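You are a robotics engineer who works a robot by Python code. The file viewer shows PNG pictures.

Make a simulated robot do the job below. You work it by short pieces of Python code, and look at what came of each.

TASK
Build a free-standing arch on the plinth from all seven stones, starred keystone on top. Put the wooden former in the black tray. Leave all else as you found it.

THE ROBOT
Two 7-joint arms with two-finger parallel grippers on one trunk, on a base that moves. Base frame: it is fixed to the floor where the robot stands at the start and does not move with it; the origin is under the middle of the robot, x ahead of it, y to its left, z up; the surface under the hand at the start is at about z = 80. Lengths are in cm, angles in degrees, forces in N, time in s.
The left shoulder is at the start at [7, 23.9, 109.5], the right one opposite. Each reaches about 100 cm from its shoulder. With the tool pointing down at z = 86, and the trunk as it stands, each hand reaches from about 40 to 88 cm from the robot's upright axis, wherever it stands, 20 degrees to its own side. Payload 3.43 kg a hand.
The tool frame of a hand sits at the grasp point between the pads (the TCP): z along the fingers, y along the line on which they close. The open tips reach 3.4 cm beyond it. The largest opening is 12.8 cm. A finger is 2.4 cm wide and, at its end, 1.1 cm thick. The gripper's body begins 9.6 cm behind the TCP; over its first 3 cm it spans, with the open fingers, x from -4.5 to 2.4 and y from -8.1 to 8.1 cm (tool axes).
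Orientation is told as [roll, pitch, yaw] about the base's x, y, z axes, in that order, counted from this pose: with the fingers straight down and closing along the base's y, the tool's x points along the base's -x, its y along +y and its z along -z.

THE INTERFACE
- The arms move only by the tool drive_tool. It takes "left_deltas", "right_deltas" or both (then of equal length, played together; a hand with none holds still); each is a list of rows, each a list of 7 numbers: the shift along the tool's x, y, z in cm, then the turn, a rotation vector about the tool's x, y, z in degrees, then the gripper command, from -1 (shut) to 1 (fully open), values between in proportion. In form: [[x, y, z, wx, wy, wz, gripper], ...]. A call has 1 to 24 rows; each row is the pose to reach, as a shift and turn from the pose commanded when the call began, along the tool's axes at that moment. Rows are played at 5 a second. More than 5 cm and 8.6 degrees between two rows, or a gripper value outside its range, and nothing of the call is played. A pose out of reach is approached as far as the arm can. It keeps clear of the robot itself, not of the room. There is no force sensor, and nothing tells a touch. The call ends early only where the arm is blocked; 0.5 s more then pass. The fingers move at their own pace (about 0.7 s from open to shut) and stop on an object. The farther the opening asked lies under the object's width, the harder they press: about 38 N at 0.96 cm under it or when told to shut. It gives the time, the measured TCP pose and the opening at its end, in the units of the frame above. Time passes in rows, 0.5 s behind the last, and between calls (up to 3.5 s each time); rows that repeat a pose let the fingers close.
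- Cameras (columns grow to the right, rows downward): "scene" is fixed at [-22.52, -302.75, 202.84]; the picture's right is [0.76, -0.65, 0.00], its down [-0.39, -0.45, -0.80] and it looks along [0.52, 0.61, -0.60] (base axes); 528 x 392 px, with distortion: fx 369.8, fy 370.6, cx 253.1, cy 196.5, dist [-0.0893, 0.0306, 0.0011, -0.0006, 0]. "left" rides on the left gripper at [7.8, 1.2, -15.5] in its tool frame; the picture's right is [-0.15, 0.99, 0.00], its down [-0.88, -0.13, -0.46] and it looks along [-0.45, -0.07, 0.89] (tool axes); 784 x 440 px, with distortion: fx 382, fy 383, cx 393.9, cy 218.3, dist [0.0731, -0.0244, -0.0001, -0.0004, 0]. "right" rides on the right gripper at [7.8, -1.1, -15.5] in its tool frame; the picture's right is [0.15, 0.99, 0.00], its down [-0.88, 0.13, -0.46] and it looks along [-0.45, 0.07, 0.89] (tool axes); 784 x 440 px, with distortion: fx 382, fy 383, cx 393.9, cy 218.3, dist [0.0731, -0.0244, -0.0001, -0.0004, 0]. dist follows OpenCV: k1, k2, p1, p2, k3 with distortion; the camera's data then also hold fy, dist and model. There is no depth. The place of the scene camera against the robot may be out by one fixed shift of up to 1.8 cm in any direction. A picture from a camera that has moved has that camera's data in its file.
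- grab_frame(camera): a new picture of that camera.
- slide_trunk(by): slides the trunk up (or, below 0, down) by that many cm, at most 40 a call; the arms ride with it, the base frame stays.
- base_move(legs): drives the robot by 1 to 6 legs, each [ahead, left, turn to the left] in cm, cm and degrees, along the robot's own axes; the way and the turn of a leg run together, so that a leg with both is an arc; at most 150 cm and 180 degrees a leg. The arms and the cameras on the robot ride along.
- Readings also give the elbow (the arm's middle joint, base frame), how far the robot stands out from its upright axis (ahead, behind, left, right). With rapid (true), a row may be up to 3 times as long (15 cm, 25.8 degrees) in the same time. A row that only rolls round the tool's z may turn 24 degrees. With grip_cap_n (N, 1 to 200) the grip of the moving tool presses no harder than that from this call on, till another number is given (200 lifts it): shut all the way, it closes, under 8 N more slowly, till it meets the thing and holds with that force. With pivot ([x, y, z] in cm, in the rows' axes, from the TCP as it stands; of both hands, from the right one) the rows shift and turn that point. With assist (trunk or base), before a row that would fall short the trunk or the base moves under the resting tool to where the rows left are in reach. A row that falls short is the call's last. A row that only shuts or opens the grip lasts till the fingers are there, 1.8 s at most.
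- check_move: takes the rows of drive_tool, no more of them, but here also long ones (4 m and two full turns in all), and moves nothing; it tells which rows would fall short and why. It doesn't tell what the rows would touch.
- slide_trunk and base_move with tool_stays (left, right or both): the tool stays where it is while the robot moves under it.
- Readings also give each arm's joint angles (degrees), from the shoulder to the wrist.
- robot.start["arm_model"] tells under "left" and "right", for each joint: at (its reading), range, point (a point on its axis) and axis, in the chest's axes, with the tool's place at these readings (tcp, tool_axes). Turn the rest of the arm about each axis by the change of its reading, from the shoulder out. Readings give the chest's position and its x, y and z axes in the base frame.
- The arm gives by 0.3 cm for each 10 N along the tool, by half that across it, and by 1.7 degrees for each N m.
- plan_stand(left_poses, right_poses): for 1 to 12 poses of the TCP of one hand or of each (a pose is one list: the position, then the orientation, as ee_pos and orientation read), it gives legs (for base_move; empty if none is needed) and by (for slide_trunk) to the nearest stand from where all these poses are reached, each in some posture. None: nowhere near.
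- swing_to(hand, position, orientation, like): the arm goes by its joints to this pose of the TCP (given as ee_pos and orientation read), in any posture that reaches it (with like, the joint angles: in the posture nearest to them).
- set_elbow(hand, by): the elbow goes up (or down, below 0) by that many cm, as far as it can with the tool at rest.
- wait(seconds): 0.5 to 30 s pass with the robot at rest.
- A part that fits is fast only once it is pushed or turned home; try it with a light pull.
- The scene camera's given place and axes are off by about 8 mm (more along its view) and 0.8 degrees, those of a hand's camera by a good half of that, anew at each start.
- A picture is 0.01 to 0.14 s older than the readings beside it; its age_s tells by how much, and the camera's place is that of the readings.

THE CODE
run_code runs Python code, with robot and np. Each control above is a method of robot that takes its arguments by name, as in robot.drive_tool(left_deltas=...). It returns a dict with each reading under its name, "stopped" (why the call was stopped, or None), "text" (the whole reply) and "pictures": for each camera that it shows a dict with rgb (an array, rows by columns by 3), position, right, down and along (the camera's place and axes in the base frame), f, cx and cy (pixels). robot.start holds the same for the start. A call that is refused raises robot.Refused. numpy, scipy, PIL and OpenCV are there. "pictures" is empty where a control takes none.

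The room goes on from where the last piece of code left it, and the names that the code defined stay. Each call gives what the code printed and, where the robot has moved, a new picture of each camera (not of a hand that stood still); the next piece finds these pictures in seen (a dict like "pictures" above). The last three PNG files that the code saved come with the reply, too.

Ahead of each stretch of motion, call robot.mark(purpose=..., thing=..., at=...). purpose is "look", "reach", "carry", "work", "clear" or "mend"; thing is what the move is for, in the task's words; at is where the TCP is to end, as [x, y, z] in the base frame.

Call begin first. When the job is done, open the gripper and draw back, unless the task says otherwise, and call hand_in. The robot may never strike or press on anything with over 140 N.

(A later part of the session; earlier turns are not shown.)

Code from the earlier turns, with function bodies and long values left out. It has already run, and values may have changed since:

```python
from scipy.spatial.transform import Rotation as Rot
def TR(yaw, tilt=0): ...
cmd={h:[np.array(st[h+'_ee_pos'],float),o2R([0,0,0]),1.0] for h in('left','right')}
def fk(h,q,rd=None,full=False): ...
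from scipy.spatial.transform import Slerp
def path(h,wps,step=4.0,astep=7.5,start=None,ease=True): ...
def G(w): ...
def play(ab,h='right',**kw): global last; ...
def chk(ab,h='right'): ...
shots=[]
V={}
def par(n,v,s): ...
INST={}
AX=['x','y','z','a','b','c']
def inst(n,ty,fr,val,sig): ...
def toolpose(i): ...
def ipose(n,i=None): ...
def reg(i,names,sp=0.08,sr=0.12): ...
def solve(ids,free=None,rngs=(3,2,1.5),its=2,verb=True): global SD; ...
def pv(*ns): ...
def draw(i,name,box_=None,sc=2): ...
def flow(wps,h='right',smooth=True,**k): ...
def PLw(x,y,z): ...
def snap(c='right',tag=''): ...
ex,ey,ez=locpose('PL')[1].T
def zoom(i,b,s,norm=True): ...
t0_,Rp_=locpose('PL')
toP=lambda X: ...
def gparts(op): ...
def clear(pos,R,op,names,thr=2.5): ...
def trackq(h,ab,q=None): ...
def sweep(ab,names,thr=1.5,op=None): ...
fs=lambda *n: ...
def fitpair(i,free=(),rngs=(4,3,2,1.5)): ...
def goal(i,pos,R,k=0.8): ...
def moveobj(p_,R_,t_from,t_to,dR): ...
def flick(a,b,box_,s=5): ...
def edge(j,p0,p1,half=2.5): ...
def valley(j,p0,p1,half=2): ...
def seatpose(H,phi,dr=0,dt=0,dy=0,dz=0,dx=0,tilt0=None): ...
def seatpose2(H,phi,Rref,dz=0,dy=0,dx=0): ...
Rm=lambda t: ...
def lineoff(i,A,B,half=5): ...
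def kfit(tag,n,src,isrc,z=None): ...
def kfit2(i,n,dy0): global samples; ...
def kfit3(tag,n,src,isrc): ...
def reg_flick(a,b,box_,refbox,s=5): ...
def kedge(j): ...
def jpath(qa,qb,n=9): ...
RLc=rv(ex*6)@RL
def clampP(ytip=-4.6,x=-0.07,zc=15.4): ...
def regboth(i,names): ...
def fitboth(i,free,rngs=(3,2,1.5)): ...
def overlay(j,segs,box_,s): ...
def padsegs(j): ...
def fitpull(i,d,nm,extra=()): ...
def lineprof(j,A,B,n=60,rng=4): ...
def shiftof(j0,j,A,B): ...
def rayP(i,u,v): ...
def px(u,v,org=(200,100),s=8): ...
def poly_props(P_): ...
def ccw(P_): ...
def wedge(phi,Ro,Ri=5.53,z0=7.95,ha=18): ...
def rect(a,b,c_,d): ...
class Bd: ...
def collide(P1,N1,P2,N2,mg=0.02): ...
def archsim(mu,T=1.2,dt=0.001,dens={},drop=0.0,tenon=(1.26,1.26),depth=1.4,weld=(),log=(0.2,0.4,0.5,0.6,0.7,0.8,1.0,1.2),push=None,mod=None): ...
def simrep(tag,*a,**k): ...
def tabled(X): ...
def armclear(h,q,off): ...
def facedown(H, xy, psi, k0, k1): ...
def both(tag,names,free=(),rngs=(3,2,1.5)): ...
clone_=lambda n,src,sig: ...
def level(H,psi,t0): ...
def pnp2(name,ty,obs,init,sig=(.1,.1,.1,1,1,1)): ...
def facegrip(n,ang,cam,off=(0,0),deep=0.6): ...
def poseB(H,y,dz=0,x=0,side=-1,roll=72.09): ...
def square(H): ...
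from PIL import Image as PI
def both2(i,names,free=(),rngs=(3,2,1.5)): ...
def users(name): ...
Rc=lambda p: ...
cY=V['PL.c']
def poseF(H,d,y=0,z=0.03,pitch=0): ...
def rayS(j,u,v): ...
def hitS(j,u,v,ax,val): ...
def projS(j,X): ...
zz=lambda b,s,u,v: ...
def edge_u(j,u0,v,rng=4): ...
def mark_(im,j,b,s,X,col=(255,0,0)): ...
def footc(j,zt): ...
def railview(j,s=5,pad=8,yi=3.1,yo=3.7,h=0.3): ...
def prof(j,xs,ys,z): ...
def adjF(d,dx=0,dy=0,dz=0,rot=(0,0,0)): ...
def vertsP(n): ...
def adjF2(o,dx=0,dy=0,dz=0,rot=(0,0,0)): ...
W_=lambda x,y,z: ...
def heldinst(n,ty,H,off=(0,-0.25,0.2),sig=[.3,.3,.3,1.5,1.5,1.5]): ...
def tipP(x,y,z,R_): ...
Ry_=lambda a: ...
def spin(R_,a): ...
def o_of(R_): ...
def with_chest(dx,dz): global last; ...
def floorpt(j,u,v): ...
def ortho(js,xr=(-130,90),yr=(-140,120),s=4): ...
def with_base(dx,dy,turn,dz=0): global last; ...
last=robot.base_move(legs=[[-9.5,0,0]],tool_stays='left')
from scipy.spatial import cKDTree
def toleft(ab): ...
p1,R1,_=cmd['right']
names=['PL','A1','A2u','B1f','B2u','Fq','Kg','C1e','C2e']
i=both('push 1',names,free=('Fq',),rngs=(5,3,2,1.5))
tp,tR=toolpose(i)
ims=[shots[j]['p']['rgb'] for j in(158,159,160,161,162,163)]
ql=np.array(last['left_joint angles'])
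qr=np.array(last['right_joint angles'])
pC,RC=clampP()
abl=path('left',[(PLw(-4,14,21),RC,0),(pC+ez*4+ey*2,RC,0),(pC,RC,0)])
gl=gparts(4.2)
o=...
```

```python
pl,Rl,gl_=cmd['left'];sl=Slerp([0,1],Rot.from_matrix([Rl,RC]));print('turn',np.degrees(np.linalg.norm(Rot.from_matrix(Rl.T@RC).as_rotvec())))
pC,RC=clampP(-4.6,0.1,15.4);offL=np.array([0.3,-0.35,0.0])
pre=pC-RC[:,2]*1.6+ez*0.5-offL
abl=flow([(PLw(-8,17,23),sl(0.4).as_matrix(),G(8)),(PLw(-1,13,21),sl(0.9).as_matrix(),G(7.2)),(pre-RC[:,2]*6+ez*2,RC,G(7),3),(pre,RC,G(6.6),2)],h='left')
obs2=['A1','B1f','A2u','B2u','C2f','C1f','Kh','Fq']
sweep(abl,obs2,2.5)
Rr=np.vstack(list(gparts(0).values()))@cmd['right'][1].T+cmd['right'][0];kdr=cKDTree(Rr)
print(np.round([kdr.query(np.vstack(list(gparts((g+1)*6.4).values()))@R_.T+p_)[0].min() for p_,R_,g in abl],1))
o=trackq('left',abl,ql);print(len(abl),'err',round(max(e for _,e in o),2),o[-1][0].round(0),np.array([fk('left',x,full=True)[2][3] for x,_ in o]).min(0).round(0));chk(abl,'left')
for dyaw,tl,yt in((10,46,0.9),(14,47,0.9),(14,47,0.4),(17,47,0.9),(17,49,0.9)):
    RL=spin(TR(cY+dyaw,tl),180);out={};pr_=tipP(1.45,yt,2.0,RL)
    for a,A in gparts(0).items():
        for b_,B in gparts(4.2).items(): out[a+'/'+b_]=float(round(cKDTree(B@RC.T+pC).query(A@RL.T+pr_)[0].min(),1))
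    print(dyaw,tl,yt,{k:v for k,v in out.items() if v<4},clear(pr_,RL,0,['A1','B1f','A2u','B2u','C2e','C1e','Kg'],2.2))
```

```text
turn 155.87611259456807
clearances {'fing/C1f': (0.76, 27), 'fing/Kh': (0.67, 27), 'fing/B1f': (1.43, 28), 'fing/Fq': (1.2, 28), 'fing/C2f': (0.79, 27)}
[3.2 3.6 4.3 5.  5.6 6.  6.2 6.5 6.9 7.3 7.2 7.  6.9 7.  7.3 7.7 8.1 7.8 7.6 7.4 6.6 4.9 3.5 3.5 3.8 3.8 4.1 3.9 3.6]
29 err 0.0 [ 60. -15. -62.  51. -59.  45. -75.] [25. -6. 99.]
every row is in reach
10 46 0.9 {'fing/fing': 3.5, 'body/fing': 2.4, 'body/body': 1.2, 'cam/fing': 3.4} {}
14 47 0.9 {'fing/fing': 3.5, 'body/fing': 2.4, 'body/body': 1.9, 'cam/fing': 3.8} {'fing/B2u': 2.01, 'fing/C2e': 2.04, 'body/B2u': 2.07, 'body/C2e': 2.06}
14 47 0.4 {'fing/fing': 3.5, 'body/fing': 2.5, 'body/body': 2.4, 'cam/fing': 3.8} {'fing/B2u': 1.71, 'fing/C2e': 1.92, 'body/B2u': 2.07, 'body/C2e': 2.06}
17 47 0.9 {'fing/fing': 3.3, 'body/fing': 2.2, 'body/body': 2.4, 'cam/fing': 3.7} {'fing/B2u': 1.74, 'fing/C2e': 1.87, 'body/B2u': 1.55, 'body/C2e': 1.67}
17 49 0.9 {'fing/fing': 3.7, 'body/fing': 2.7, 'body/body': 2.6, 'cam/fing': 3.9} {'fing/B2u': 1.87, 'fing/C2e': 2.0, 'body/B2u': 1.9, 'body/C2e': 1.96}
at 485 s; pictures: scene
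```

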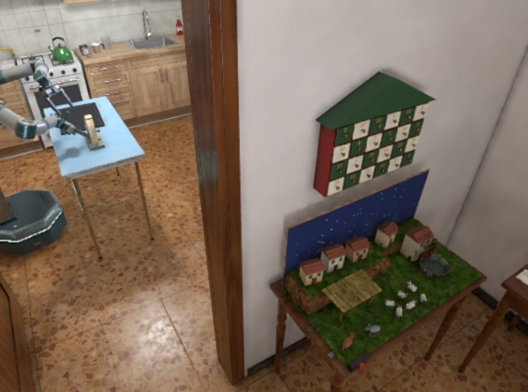

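```python
abl=flow([(PLw(-8,17,23),sl(0.42).as_matrix(),G(8.5)),(PLw(-1,11.5,20.5),sl(0.9).as_matrix(),G(8)),(pre-RC[:,2]*4.5+ez*1.5,RC,G(7.6),3.5),(pre,RC,G(7.2),2.4)],h='left',astep=8.4)
print(len(abl));sweep(abl,obs2,2.5)
print(np.round([kdr.query(np.vstack(list(gparts((g+1)*6.4).values()))@R_.T+p_)[0].min() for p_,R_,g in abl],1).min())
robot.mark(purpose='reach',thing='three top stones, to steady them',at=[float(v) for v in pC])
if len(abl)<=24:
    play(abl,h='left')
else:
    play(abl[:24],h='left');play(abl[24:],h='left')
snap('right','pre clamp');snap('left','pre clamp');print(len(shots))
```

```text
24
clearances {'fing/C1f': (1.06, 22), 'fing/Kh': (0.97, 22), 'fing/B1f': (1.46, 23), 'fing/Fq': (1.2, 23), 'fing/C2f': (1.08, 22)}
3.2
left pos [ 42.09 -56.29  98.48] ori [0.0, 83.9, 79.9] open 7.21 | err [ 0.43 -0.37  0.17] [ 0.1  -0.02  0.02] q [60.4, -15.7, -61.9, 51.4, -60.5, 44.8, -74.4] elb [25.41, -5.92, 99.35]
t 490.6 stopped None chest [-17.04, -15.89, 118.19] [-17.06, -15.48, 0.0]
shot 266 pre clamp
shot 267 pre clamp
268
at 491 s; pictures: scene, left
```

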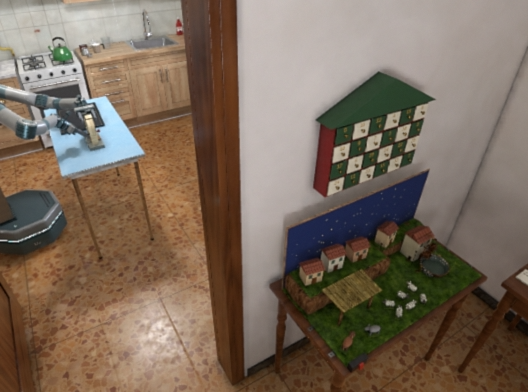

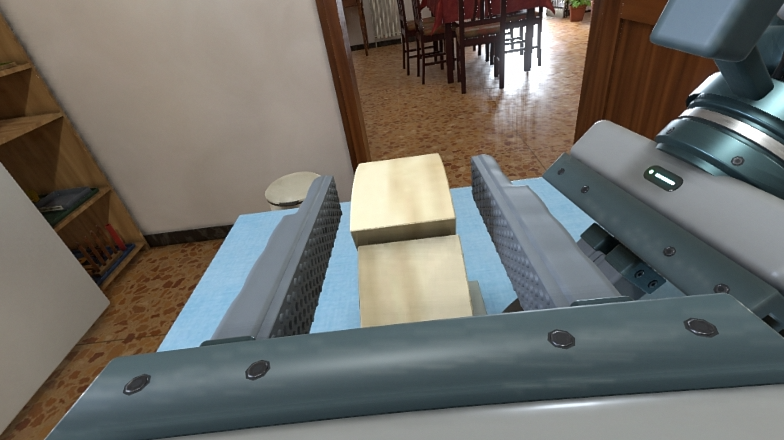

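```python
names=['PL','A1','A2u','B1f','B2u','Fq','Kh','C1f','C2f']
reg(266,names,0.25,0.3);reg(267,names,0.3,0.3)
solve([266,267],free=fs('s266','s267'),rngs=(8,5,3,2,1.5));pv('s266','s267')
def leftrep(j):
    tp,tR=toolpose(j);print('left true tcp',toP(tp),'tip',toP(tp+tR[:,2]*3.4),'true-cmd',(tp-shots[j]['cmd'][0])@Rp_,'rot err',np.degrees(Rot.from_matrix(tR@RC.T).as_rotvec())@Rp_)
    for n in shots[j]['inst']:
        if INST[n]['ty'] in('key','vous') and V[n+'.z']>12:
            t,R_=ipose(n);print('  ',n,'in tool',tR.T@(t-tp),'axis',np.degrees(tR.T@R_[:,0]*np.sign(R_[0,0]))[[0,2]])
leftrep(267)
for j in(145,147,149,151,159):
    if 's%d.x'%j in V:
        tp,tR=toolpose(j);print(j,shots[j]['tag'],toP(tp),np.degrees(Rot.from_matrix(tR@RC.T).as_rotvec())@Rp_,[round(V['s%d.%s'%(j,k)],2) for k in AX])
draw(267,'/tmp/a.png',(280,120,560,340),4);draw(266,'/tmp/b.png',(180,0,780,300),2)
```

```text
median res 0.358 12 params

s266 [ 0.07  0.03  0.07  0.11 -0.12  0.11] sd [0.   0.   0.   0.03 0.03 0.02] 
s267 [-0.16  0.09  0.15  0.24 -0.4  -0.02] sd [0.01 0.03 0.02 0.1  0.09 0.09] 
left true tcp [ 0.19  0.44 16.04] tip [ 0.2  -2.94 15.66] true-cmd [ 0.45 -0.22  0.1 ] rot err [ 0.47 -0.4  -0.02]
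   Kh in tool [-0.81 -0.05  0.44] axis [-0.56 -0.63]
   C1f in tool [-2.66  0.03 -3.44] axis [-0.35 -0.2 ]
   C2f in tool [-1.72  0.09  4.92] axis [0.35 1.15]
145 narrow [-0.1  -1.08 15.34] [-0.37  0.01  0.12] [np.float64(0.25), np.float64(0.02), np.float64(0.04), np.float64(-0.09), np.float64(0.05), np.float64(-0.02)]
147 clamped [-0.01 -0.99 15.39] [-0.09  0.13  0.19] [np.float64(0.37), np.float64(-0.02), np.float64(-0.0), np.float64(0.19), np.float64(0.0), np.float64(0.02)]
151 closed [-0.53 -1.04 15.36] [-0.26  0.11  0.18] [np.float64(-0.14), np.float64(0.02), np.float64(-0.03), np.float64(0.01), np.float64(0.02), np.float64(0.04)]
at 491 s; pictures: a.png, b.png
```

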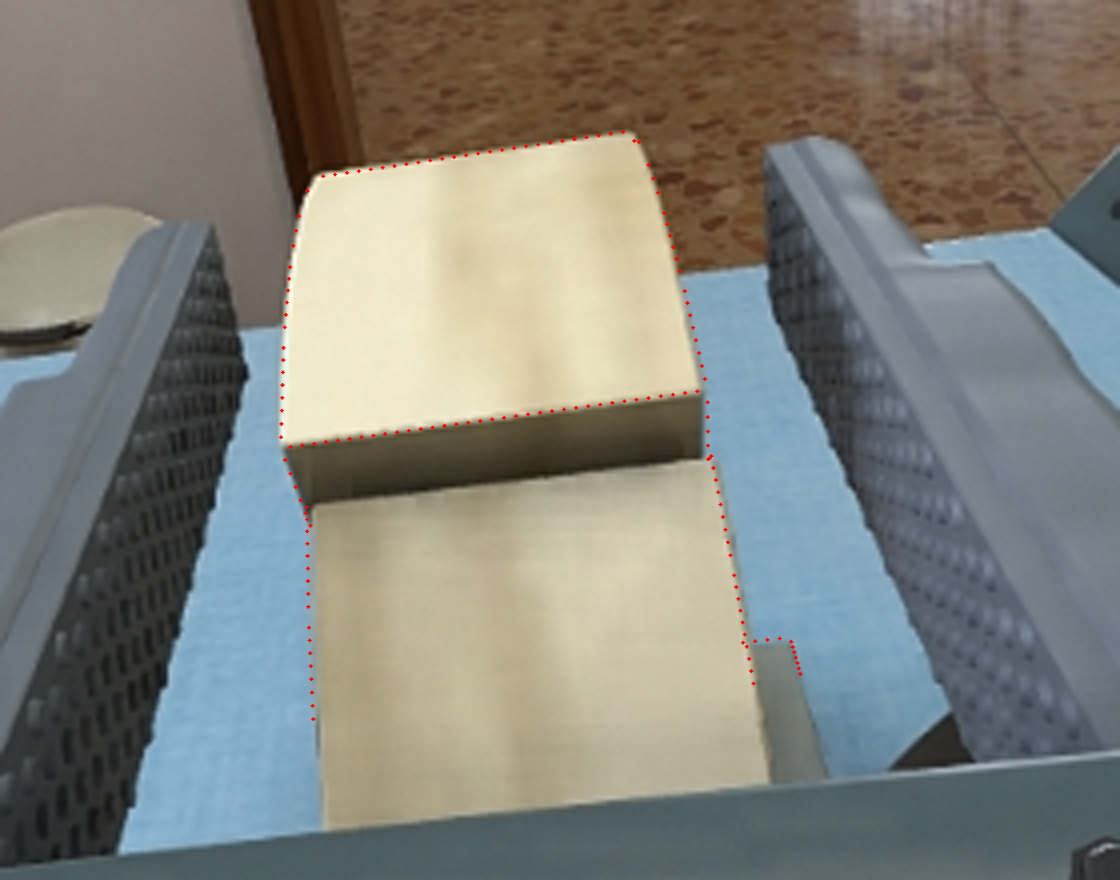

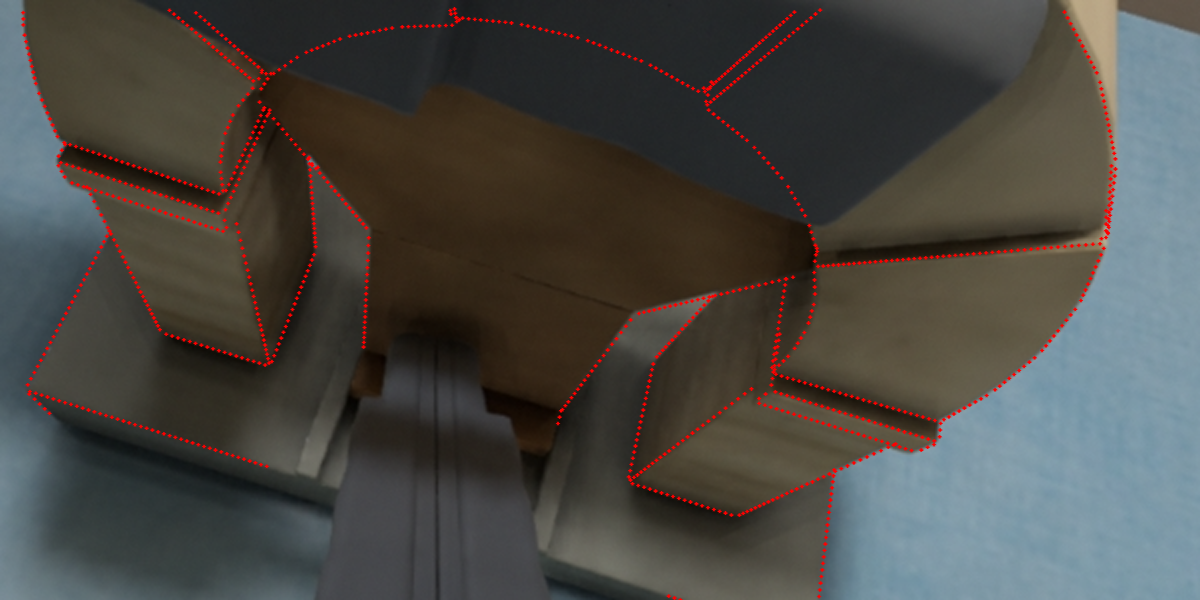

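```python
pl,Rl,_=cmd['left'];Dl=Rot.from_rotvec(np.radians([-0.35,0.3,0.0])@Rp_.T).as_matrix()
pg=pl+Rp_@np.array([-0.13,-1.66,-0.72]);Rg=Dl@Rl
robot.mark(purpose='reach',thing='three top stones, to steady them',at=[float(v) for v in pg])
play([(pl*0.5+pg*0.5,Rg,G(6.2)),(pg,Rg,G(5.3)),(pg,Rg,G(5.0))],h='left')
snap('right','narrow 3');snap('left','narrow 3');j=len(shots)-1
reg(j,names,0.3,0.3)
for k in AX: par('s%d.%s'%(j,k),V['s267.%s'%k],0.15)
solve([j],free=fs('s%d'%j),rngs=(5,3,2,1.5));pv('s%d'%j);leftrep(j)
draw(j,'/tmp/a.png',(280,120,560,340),4)
```

```text
left pos [ 41.78 -57.95  97.78] ori [5.0, 84.1, 85.2] open 5.12 | err [ 0.54 -0.42  0.19] [0.26 0.17 0.35] q [59.9, -18.1, -61.4, 48.3, -60.2, 44.7, -76.1] elb [25.1, -7.73, 99.68]
t 492.9 stopped None chest [-16.99, -15.93, 118.18] [-17.06, -15.48, 0.0]
shot 268 narrow 3
shot 269 narrow 3
median res 0.365 6 params

s269 [-0.06  0.08  0.08  0.27 -0.3   0.04] sd [0.01 0.02 0.01 0.08 0.12 0.11] 
left true tcp [ 0.05 -1.17 15.4 ] tip [ 0.07 -4.55 15.04] true-cmd [ 0.44 -0.17  0.18] rot err [0.07 0.26 0.29]
   Kh in tool [-0.33 -0.2  -1.23] axis [ 0.13 -0.39]
   C1f in tool [-2.16 -0.17 -5.12] axis [0.34 0.05]
   C2f in tool [-1.28 -0.06  3.24] axis [1.02 1.4 ]
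at 493 s; pictures: scene, left, a.png
```

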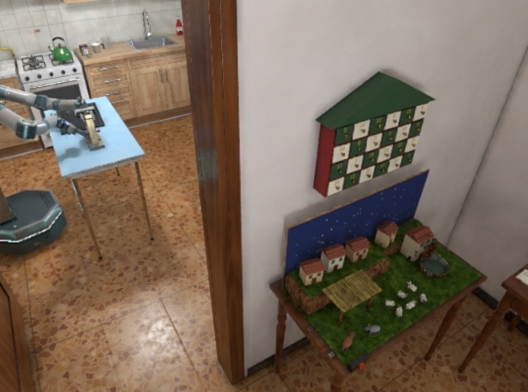

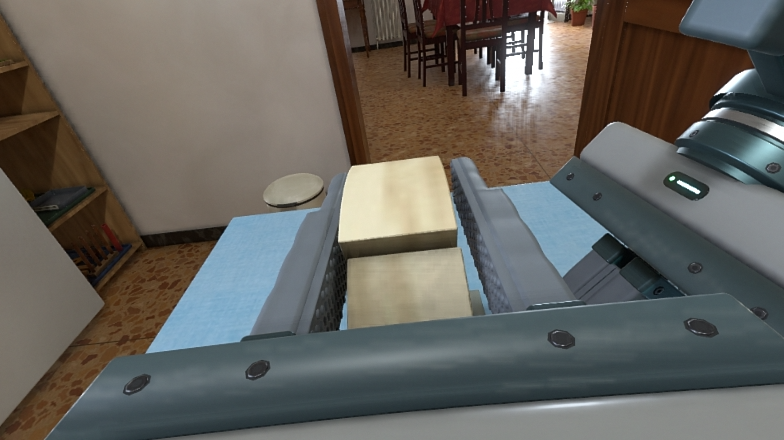

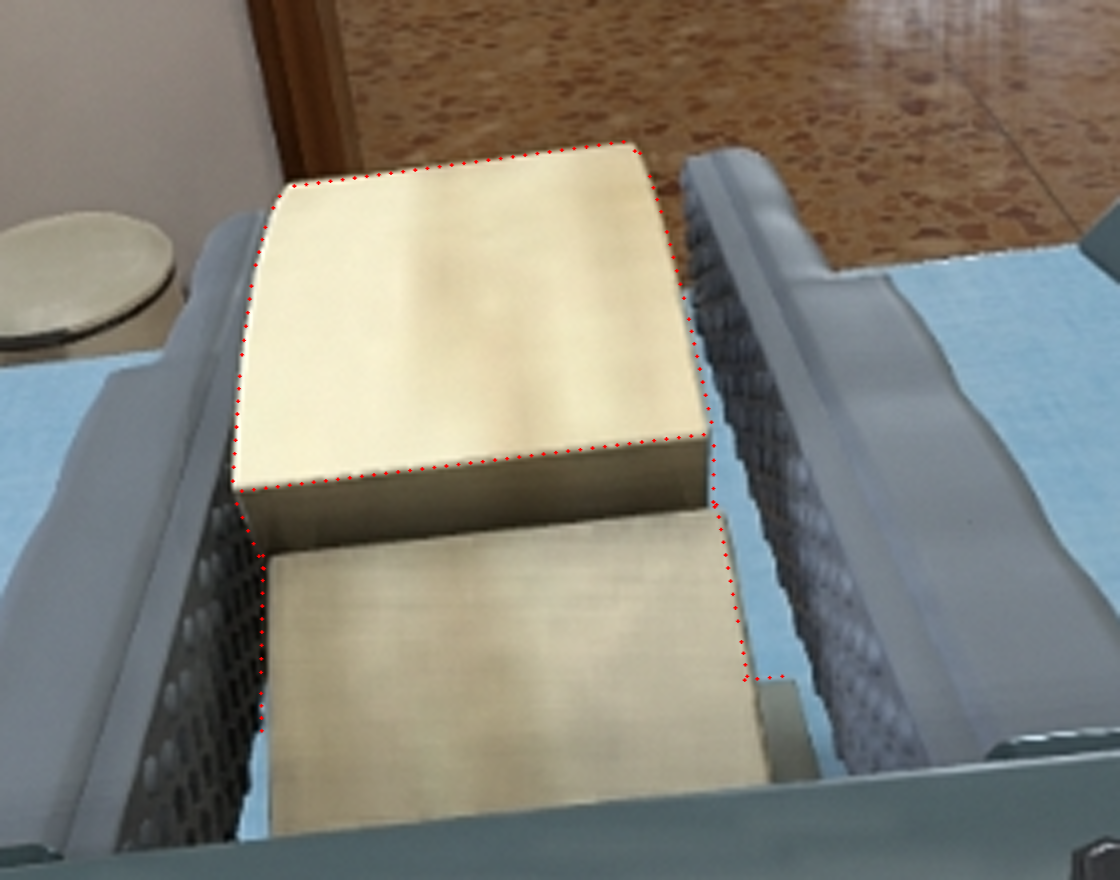

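```python
pl,Rl,_=cmd['left'];pg=pl-ex*0.04
robot.mark(purpose='reach',thing='three top stones, to steady them',at=[float(v) for v in pg])
play([(pg,Rl,-1),(pg,Rl,-1),(pg,Rl,-1)],h='left',grip_cap_n=12)
snap('right','clamped 3');snap('left','clamped 3');j=len(shots)-1
PI.fromarray(flick(268,j-1,(180,0,780,330),1.3)).save('/tmp/b.png');PI.fromarray(flick(269,j,(300,130,540,340),3)).save('/tmp/a.png')
```

```text
left pos [ 41.74 -57.95  97.74] ori [2.9, 84.4, 83.0] open 4.21 | err [ 0.54 -0.43  0.15] [-0.06 -0.01  0.24] q [59.8, -18.0, -61.4, 48.5, -60.2, 44.7, -76.4] elb [24.84, -7.69, 99.55]
t 494.9 stopped None chest [-16.94, -15.95, 118.18] [-17.06, -15.48, 0.0]
shot 270 clamped 3
shot 271 clamped 3
at 495 s; pictures: scene, left, b.png, a.png
```

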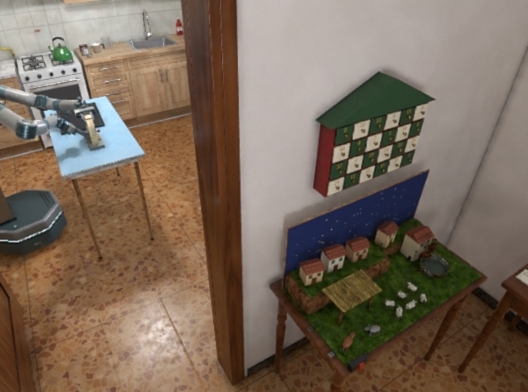

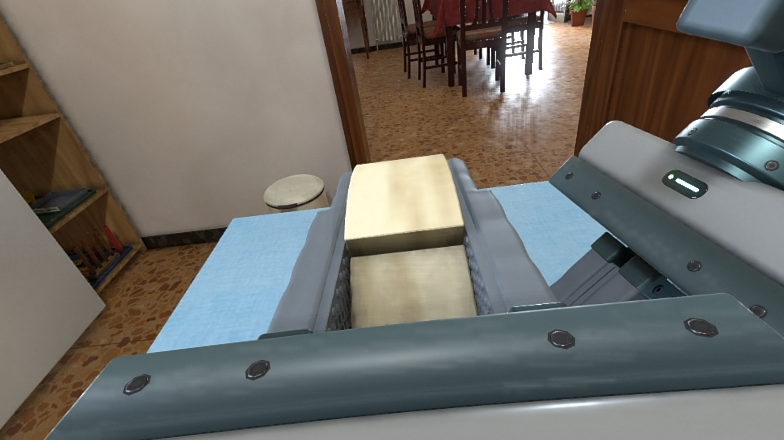

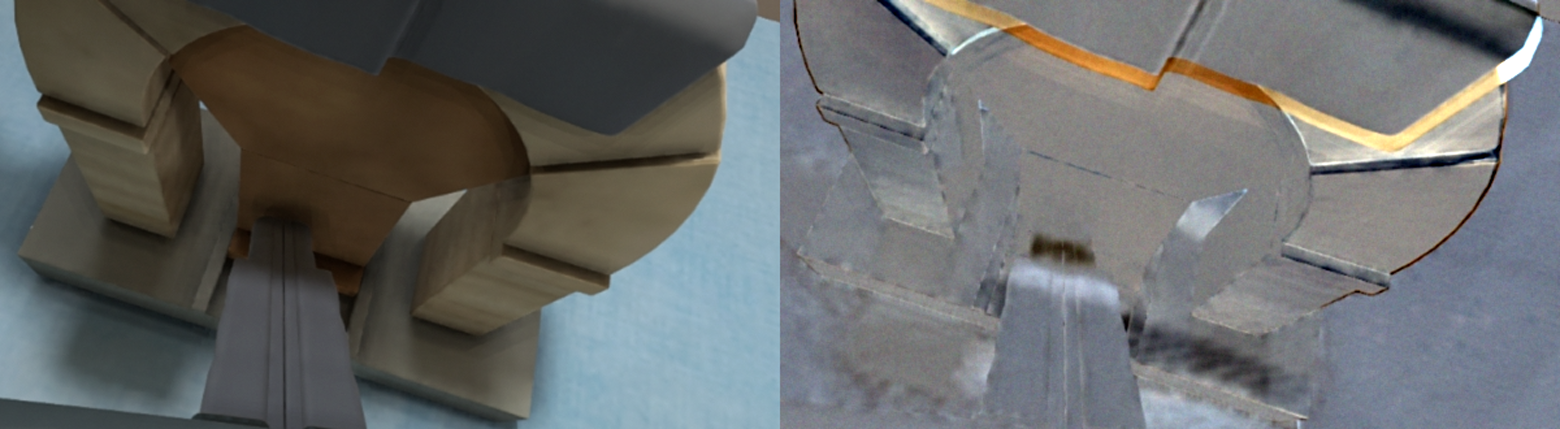

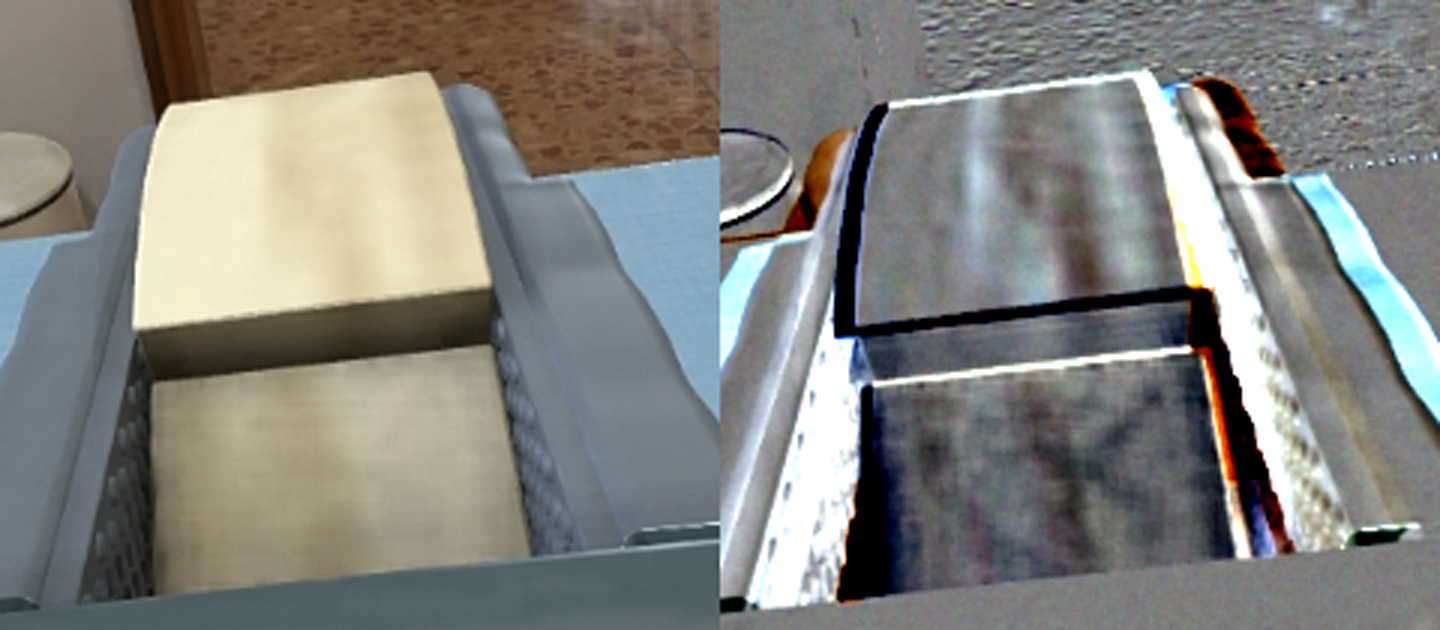

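```python
def rfit(j,tag,fx,prev=None):
    global names
    pb=rfit.prev
    for n,s_ in(('B1'+tag,pb[0]),('B2'+tag,pb[1])): clone_(n,s_,[.15,.15,.04,.5,.5,1.5])
    inst('F'+tag,'former','plinth',[fx,0,0.03,0.1,0,0.4],[.4,.1,.05,.3,1,1])
    nm=['PL','A1','A2u','B1'+tag,'B2'+tag,'F'+tag]
    reg(j,nm,0.25,0.3);solve([j],free=fs('s%d'%j,'F'+tag),rngs=(6,4,3),verb=False);solve([j],free=fs('s%d'%j,'F'+tag,'B1'+tag,'B2'+tag),rngs=(3,2,1.5));pv('s%d'%j,'F'+tag,'B1'+tag,'B2'+tag)
    rfit.prev=('B1'+tag,'B2'+tag);tp,tR=toolpose(j);print('tip',toP(tp+tR[:,2]*3.4),'true-cmd',(tp-shots[j]['cmd'][0])@Rp_)
rfit.prev=('B1f','B2u');rfit(268,'_268',0.8);rfit(270,'_270',0.8)
draw(270,'/tmp/a.png',(180,0,780,300),2)
PI.fromarray(np.vstack([zoom(268,(560,90,760,240),5),zoom(270,(560,90,760,240),5)])).save('/tmp/b.png')
```

```text
median res 0.247 24 params

s268 [ 0.06  0.02  0.09  0.24 -0.24  0.17] sd [0.   0.01 0.01 0.05 0.05 0.03] 
F_268 [ 0.95 -0.03  0.   -0.01 -0.61  0.24] sd [0.04 0.02 0.03 0.15 0.28 0.21] 
B1_268 [ -0.05   6.86  10.25 -71.72  -0.22   0.13] sd [0.02 0.02 0.03 0.18 0.19 0.24] 
B2_268 [ -0.08  -6.77  10.27 -71.88   0.43 180.42] sd [0.02 0.02 0.02 0.14 0.13 0.19] 
tip [-1.93  0.87  2.28] true-cmd [-0.38 -0.24  0.29]
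median res 0.222 24 params

s270 [ 0.06 -0.    0.08  0.28 -0.18  0.19] sd [0.   0.01 0.01 0.05 0.05 0.03] 
F_270 [ 0.98 -0.02  0.    0.12 -0.56  0.42] sd [0.04 0.02 0.03 0.15 0.29 0.21] 
B1_270 [ -0.06   6.85  10.27 -71.62  -0.52   0.27] sd [0.02 0.02 0.03 0.18 0.19 0.24] 
B2_270 [ -0.08  -6.79  10.27 -72.06   0.45 180.57] sd [0.02 0.02 0.02 0.15 0.13 0.18] 
tip [-1.9   0.86  2.27] true-cmd [-0.35 -0.25  0.29]
at 495 s; pictures: a.png, b.png
```

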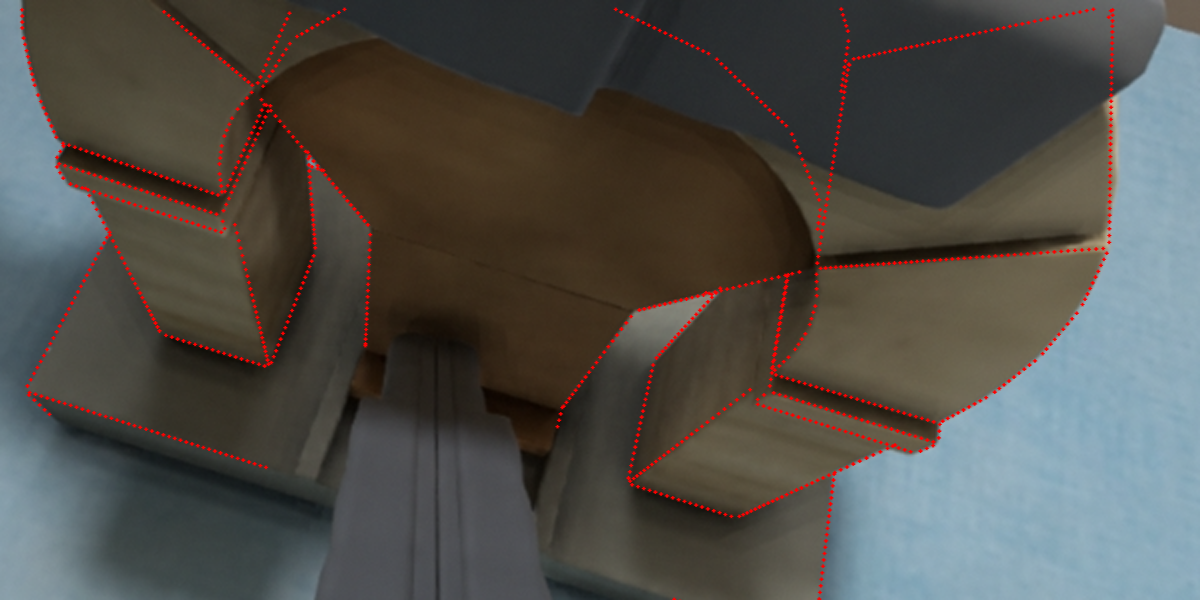

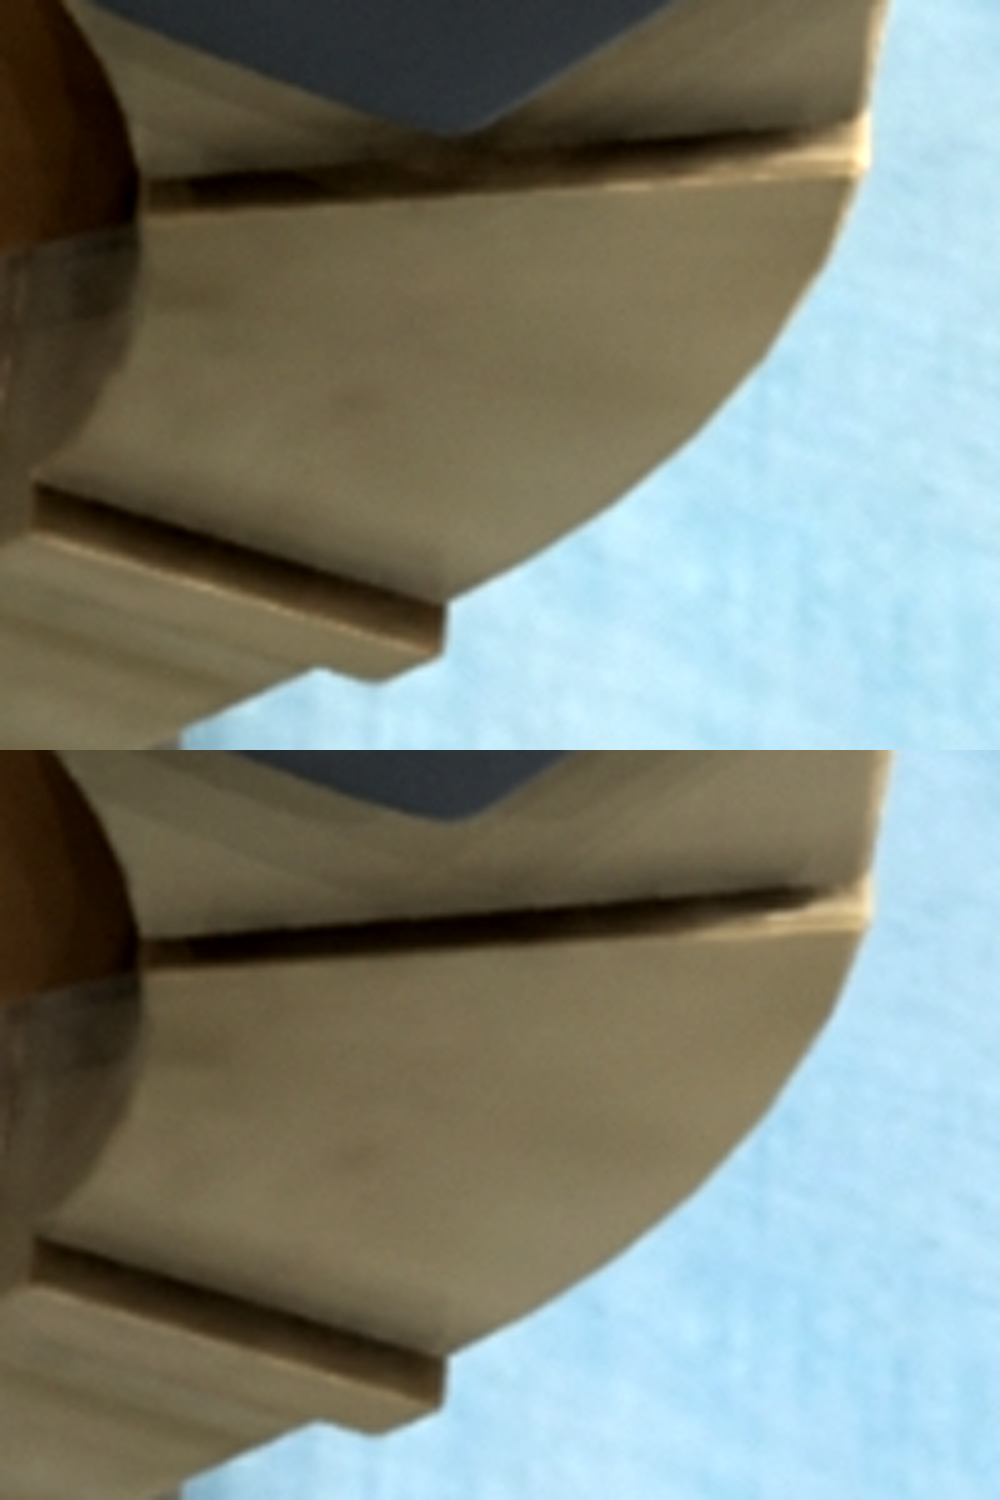

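```python
pl,Rl,_=cmd['left'];pClamp0=pl.copy();pg=pl+ez*0.27-ex*0.12
robot.mark(purpose='work',thing='take the weight of the top stones off the former',at=[float(v) for v in pg])
play([(pl+ez*0.14-ex*0.03,Rl,-1),(pg,Rl,-1)],h='left')
snap('right','lifted');snap('left','lifted');j=len(shots)-2
rfit(j,'_%d'%j,0.9)
PI.fromarray(flick(270,j,(180,0,780,330),1.3)).save('/tmp/a.png');PI.fromarray(flick(271,j+1,(300,130,540,340),3)).save('/tmp/c.png')
PI.fromarray(np.vstack([np.hstack([zoom(k,(230,0,380,70),4),zoom(k,(570,90,760,160),4)]) for k in(270,j)])).save('/tmp/b.png')
```

```text
left pos [ 41.48 -57.82  97.94] ori [4.2, 84.3, 84.4] open 4.21 | err [ 0.4  -0.32  0.08] [0.05 0.11 0.35] q [59.8, -17.6, -61.7, 49.7, -60.5, 44.2, -75.3] elb [24.81, -7.21, 99.56]
t 495.7 stopped None chest [-16.92, -15.91, 118.17] [-17.05, -15.48, 0.0]
shot 272 lifted
shot 273 lifted
median res 0.221 24 params

s272 [-0.01 -0.09  0.09  0.32 -0.24  0.21] sd [0.   0.01 0.01 0.05 0.05 0.03] 
F_272 [ 1.13 -0.03  0.01  0.15 -0.56  0.57] sd [0.04 0.02 0.03 0.14 0.3  0.19] 
B1_272 [ -0.06   6.85  10.27 -71.62  -0.54   0.2 ] sd [0.02 0.02 0.03 0.17 0.18 0.23] 
B2_272 [ -0.07  -6.81  10.24 -71.97   0.56 180.42] sd [0.02 0.02 0.02 0.14 0.12 0.17] 
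tip [-1.8   0.82  2.17] true-cmd [-0.25 -0.29  0.18]
at 496 s; pictures: scene, a.png, c.png, b.png
```

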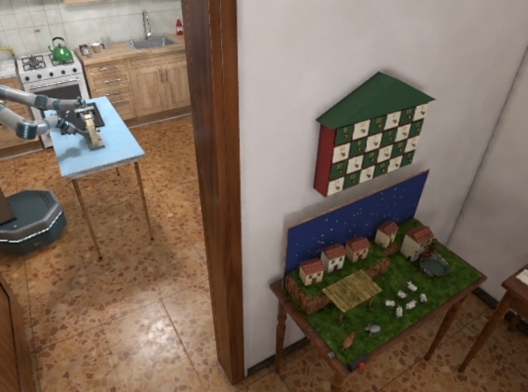

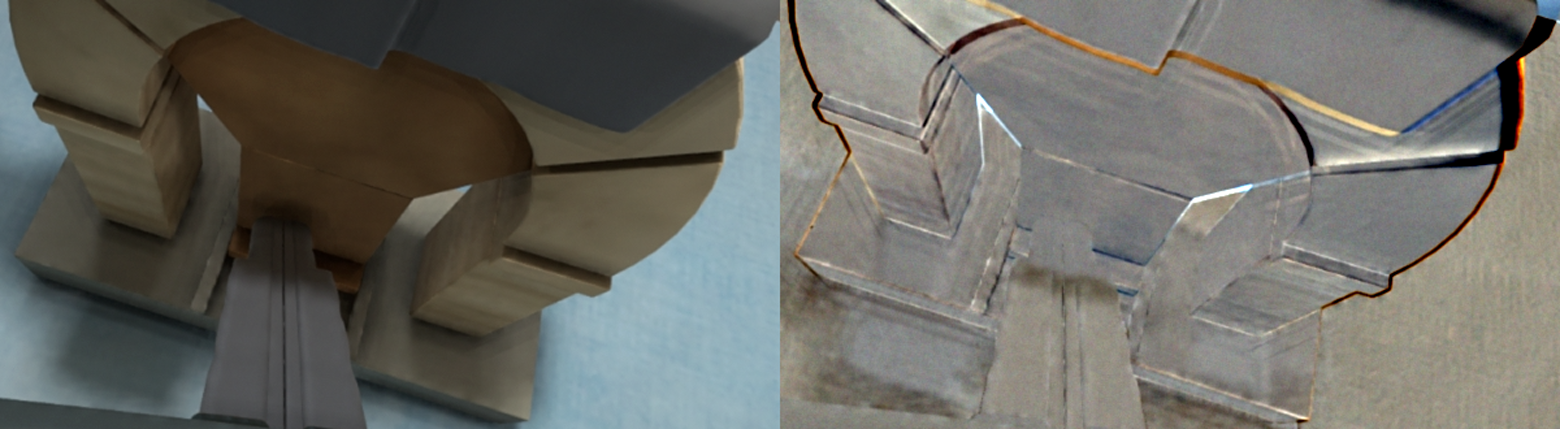

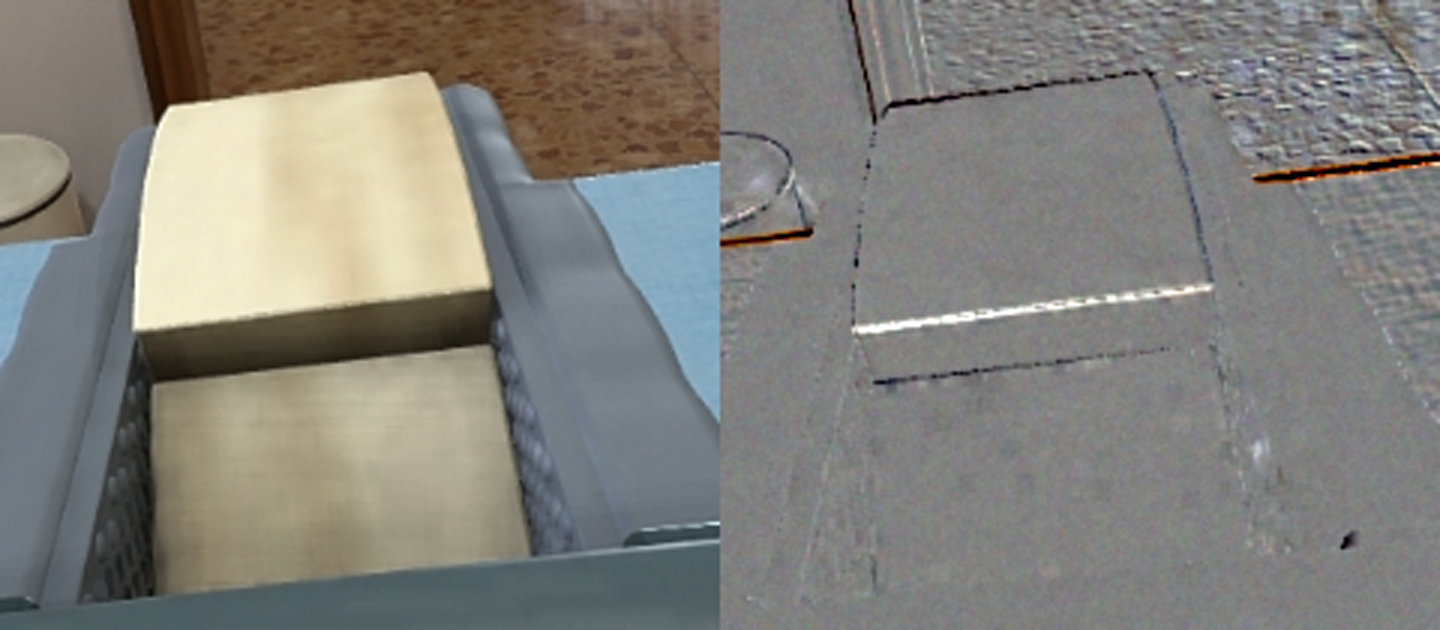

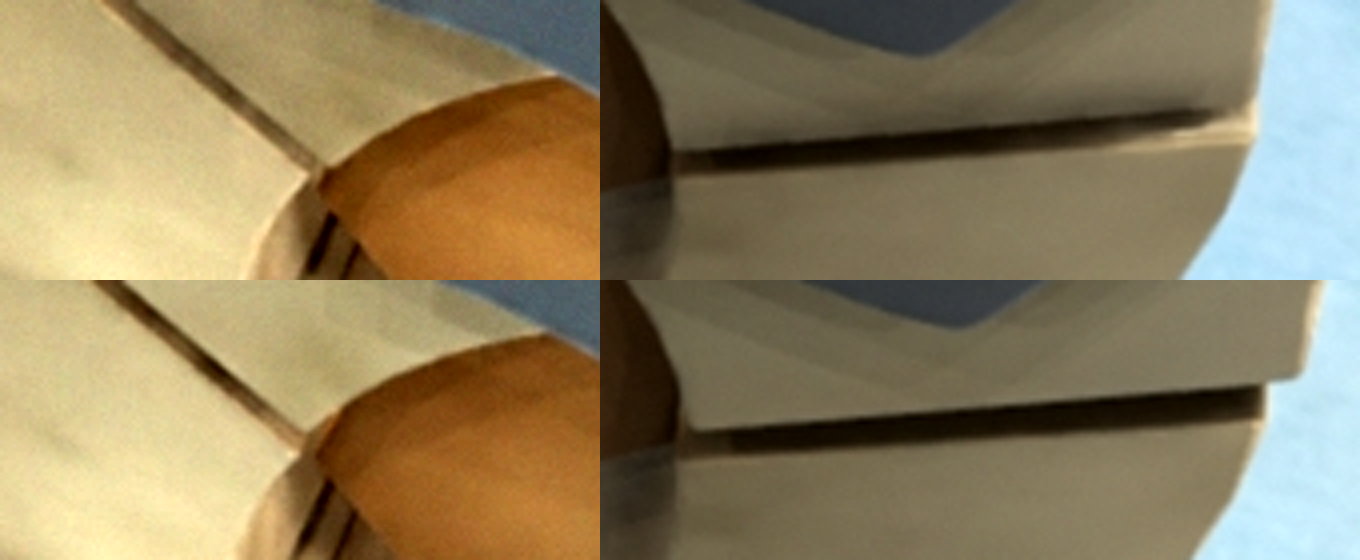

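```python
tipc=(-1.0,0,3)
pg,Rg=adjF2(tipc,1.6,0.0,-0.15,(0,0,3))
robot.mark(purpose='work',thing='slide the wooden former out of the arch',at=[float(v) for v in pg+ex*1.5])
ab=path('right',[(pg,Rg,-1,0.33)]);chk(ab)
play(ab)
snap('right','d2.7');snap('left','d2.7');j=len(shots)-2
rfit(j,'_%d'%j,2.7)
draw(j,'/tmp/a.png',(130,0,780,330),2)
```

```text
every row is in reach
right pos [ 39.26 -55.89  86.89] ori [-0.2, 46.0, -176.7] open 0.02 | err [-0.27 -0.18  0.33] [0.14 0.01 0.57] q [65.8, 78.2, -90.5, 129.7, -155.3, 51.7, 72.7] elb [0.68, -80.9, 113.34]
t 497.3 stopped None chest [-16.91, -15.92, 118.17] [-17.06, -15.48, 0.0]
shot 274 d2.7
shot 275 d2.7
median res 0.21 24 params

s274 [ 0.04  0.05  0.09  0.36 -0.26  0.29] sd [0.   0.01 0.01 0.05 0.04 0.03] 
F_274 [ 2.73 -0.01  0.01  0.19 -0.76 -0.04] sd [0.04 0.02 0.04 0.18 0.28 0.28] 
B1_274 [ -0.06   6.83  10.26 -71.55  -0.39   0.04] sd [0.01 0.02 0.03 0.22 0.15 0.18] 
B2_274 [ -0.05  -6.84  10.21 -72.18   0.35 180.58] sd [0.02 0.02 0.03 0.15 0.12 0.15] 
tip [-0.28  0.85  1.98] true-cmd [-0.28 -0.24  0.15]
at 497 s; pictures: scene, right, a.png
```

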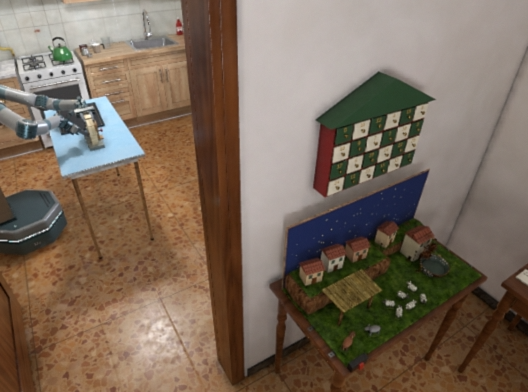

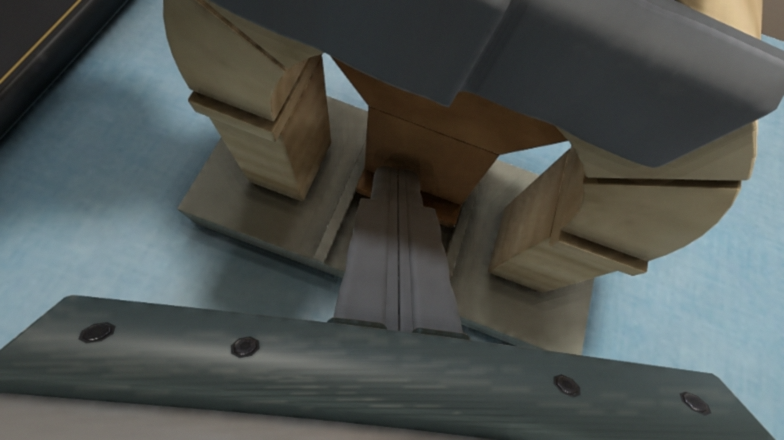

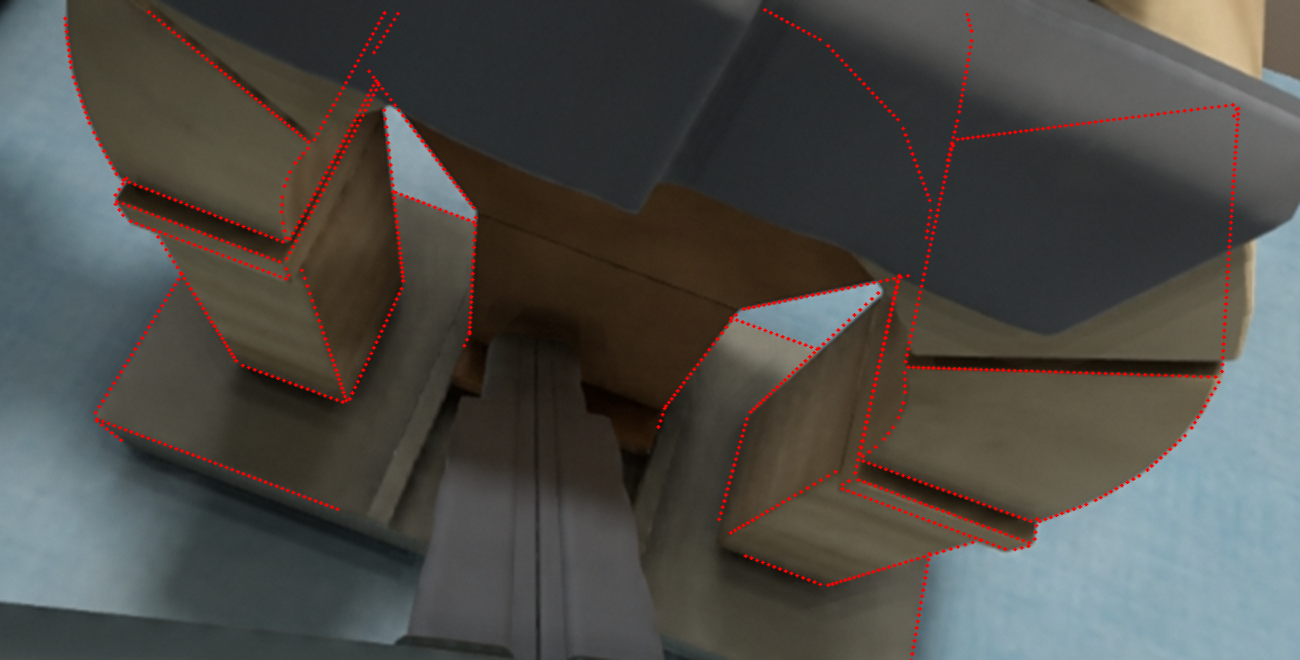

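```python
pg,Rg=adjF2((0.6,0,3),1.55,0.0,-0.12,(0,0,2))
robot.mark(purpose='work',thing='slide the wooden former out of the arch',at=[float(v) for v in pg])
p1=cmd['right'][0]
ab=path('right',[(pg-ex*0.3,Rg,-1,0.33),(pg,Rg,-1,0.16)]);chk(ab)
play(ab)
snap('right','d4.2');snap('left','d4.2');j=len(shots)-2
rfit(j,'_%d'%j,4.25)
draw(j,'/tmp/a.png',(130,0,780,330),2)
```

```text
every row is in reach
right pos [ 40.51 -56.08  86.68] ori [-0.3, 45.9, -175.1] open 0.02 | err [-0.51  0.01  0.24] [0.2  0.12 0.24] q [66.6, 77.7, -90.3, 126.8, -152.4, 48.5, 68.8] elb [0.61, -80.67, 113.1]
t 498.8 stopped None chest [-16.92, -15.92, 118.18] [-17.06, -15.48, 0.0]
shot 276 d4.2
shot 277 d4.2
median res 0.231 24 params

s276 [ 0.07  0.02 -0.06  0.39 -0.27  0.21] sd [0.   0.01 0.01 0.06 0.04 0.03] 
F_276 [4.04 0.01 0.04 0.16 0.65 0.83] sd [0.04 0.02 0.04 0.21 0.34 0.64] 
B1_276 [ -0.05   6.84  10.24 -71.36  -0.66   0.19] sd [0.01 0.02 0.03 0.23 0.18 0.21] 
B2_276 [ -0.04  -6.86  10.2  -72.26   0.3  180.41] sd [0.01 0.02 0.02 0.16 0.1  0.13] 
tip [1.09 0.84 1.93] true-cmd [-0.41 -0.22  0.22]
at 499 s; pictures: scene, right, a.png
```

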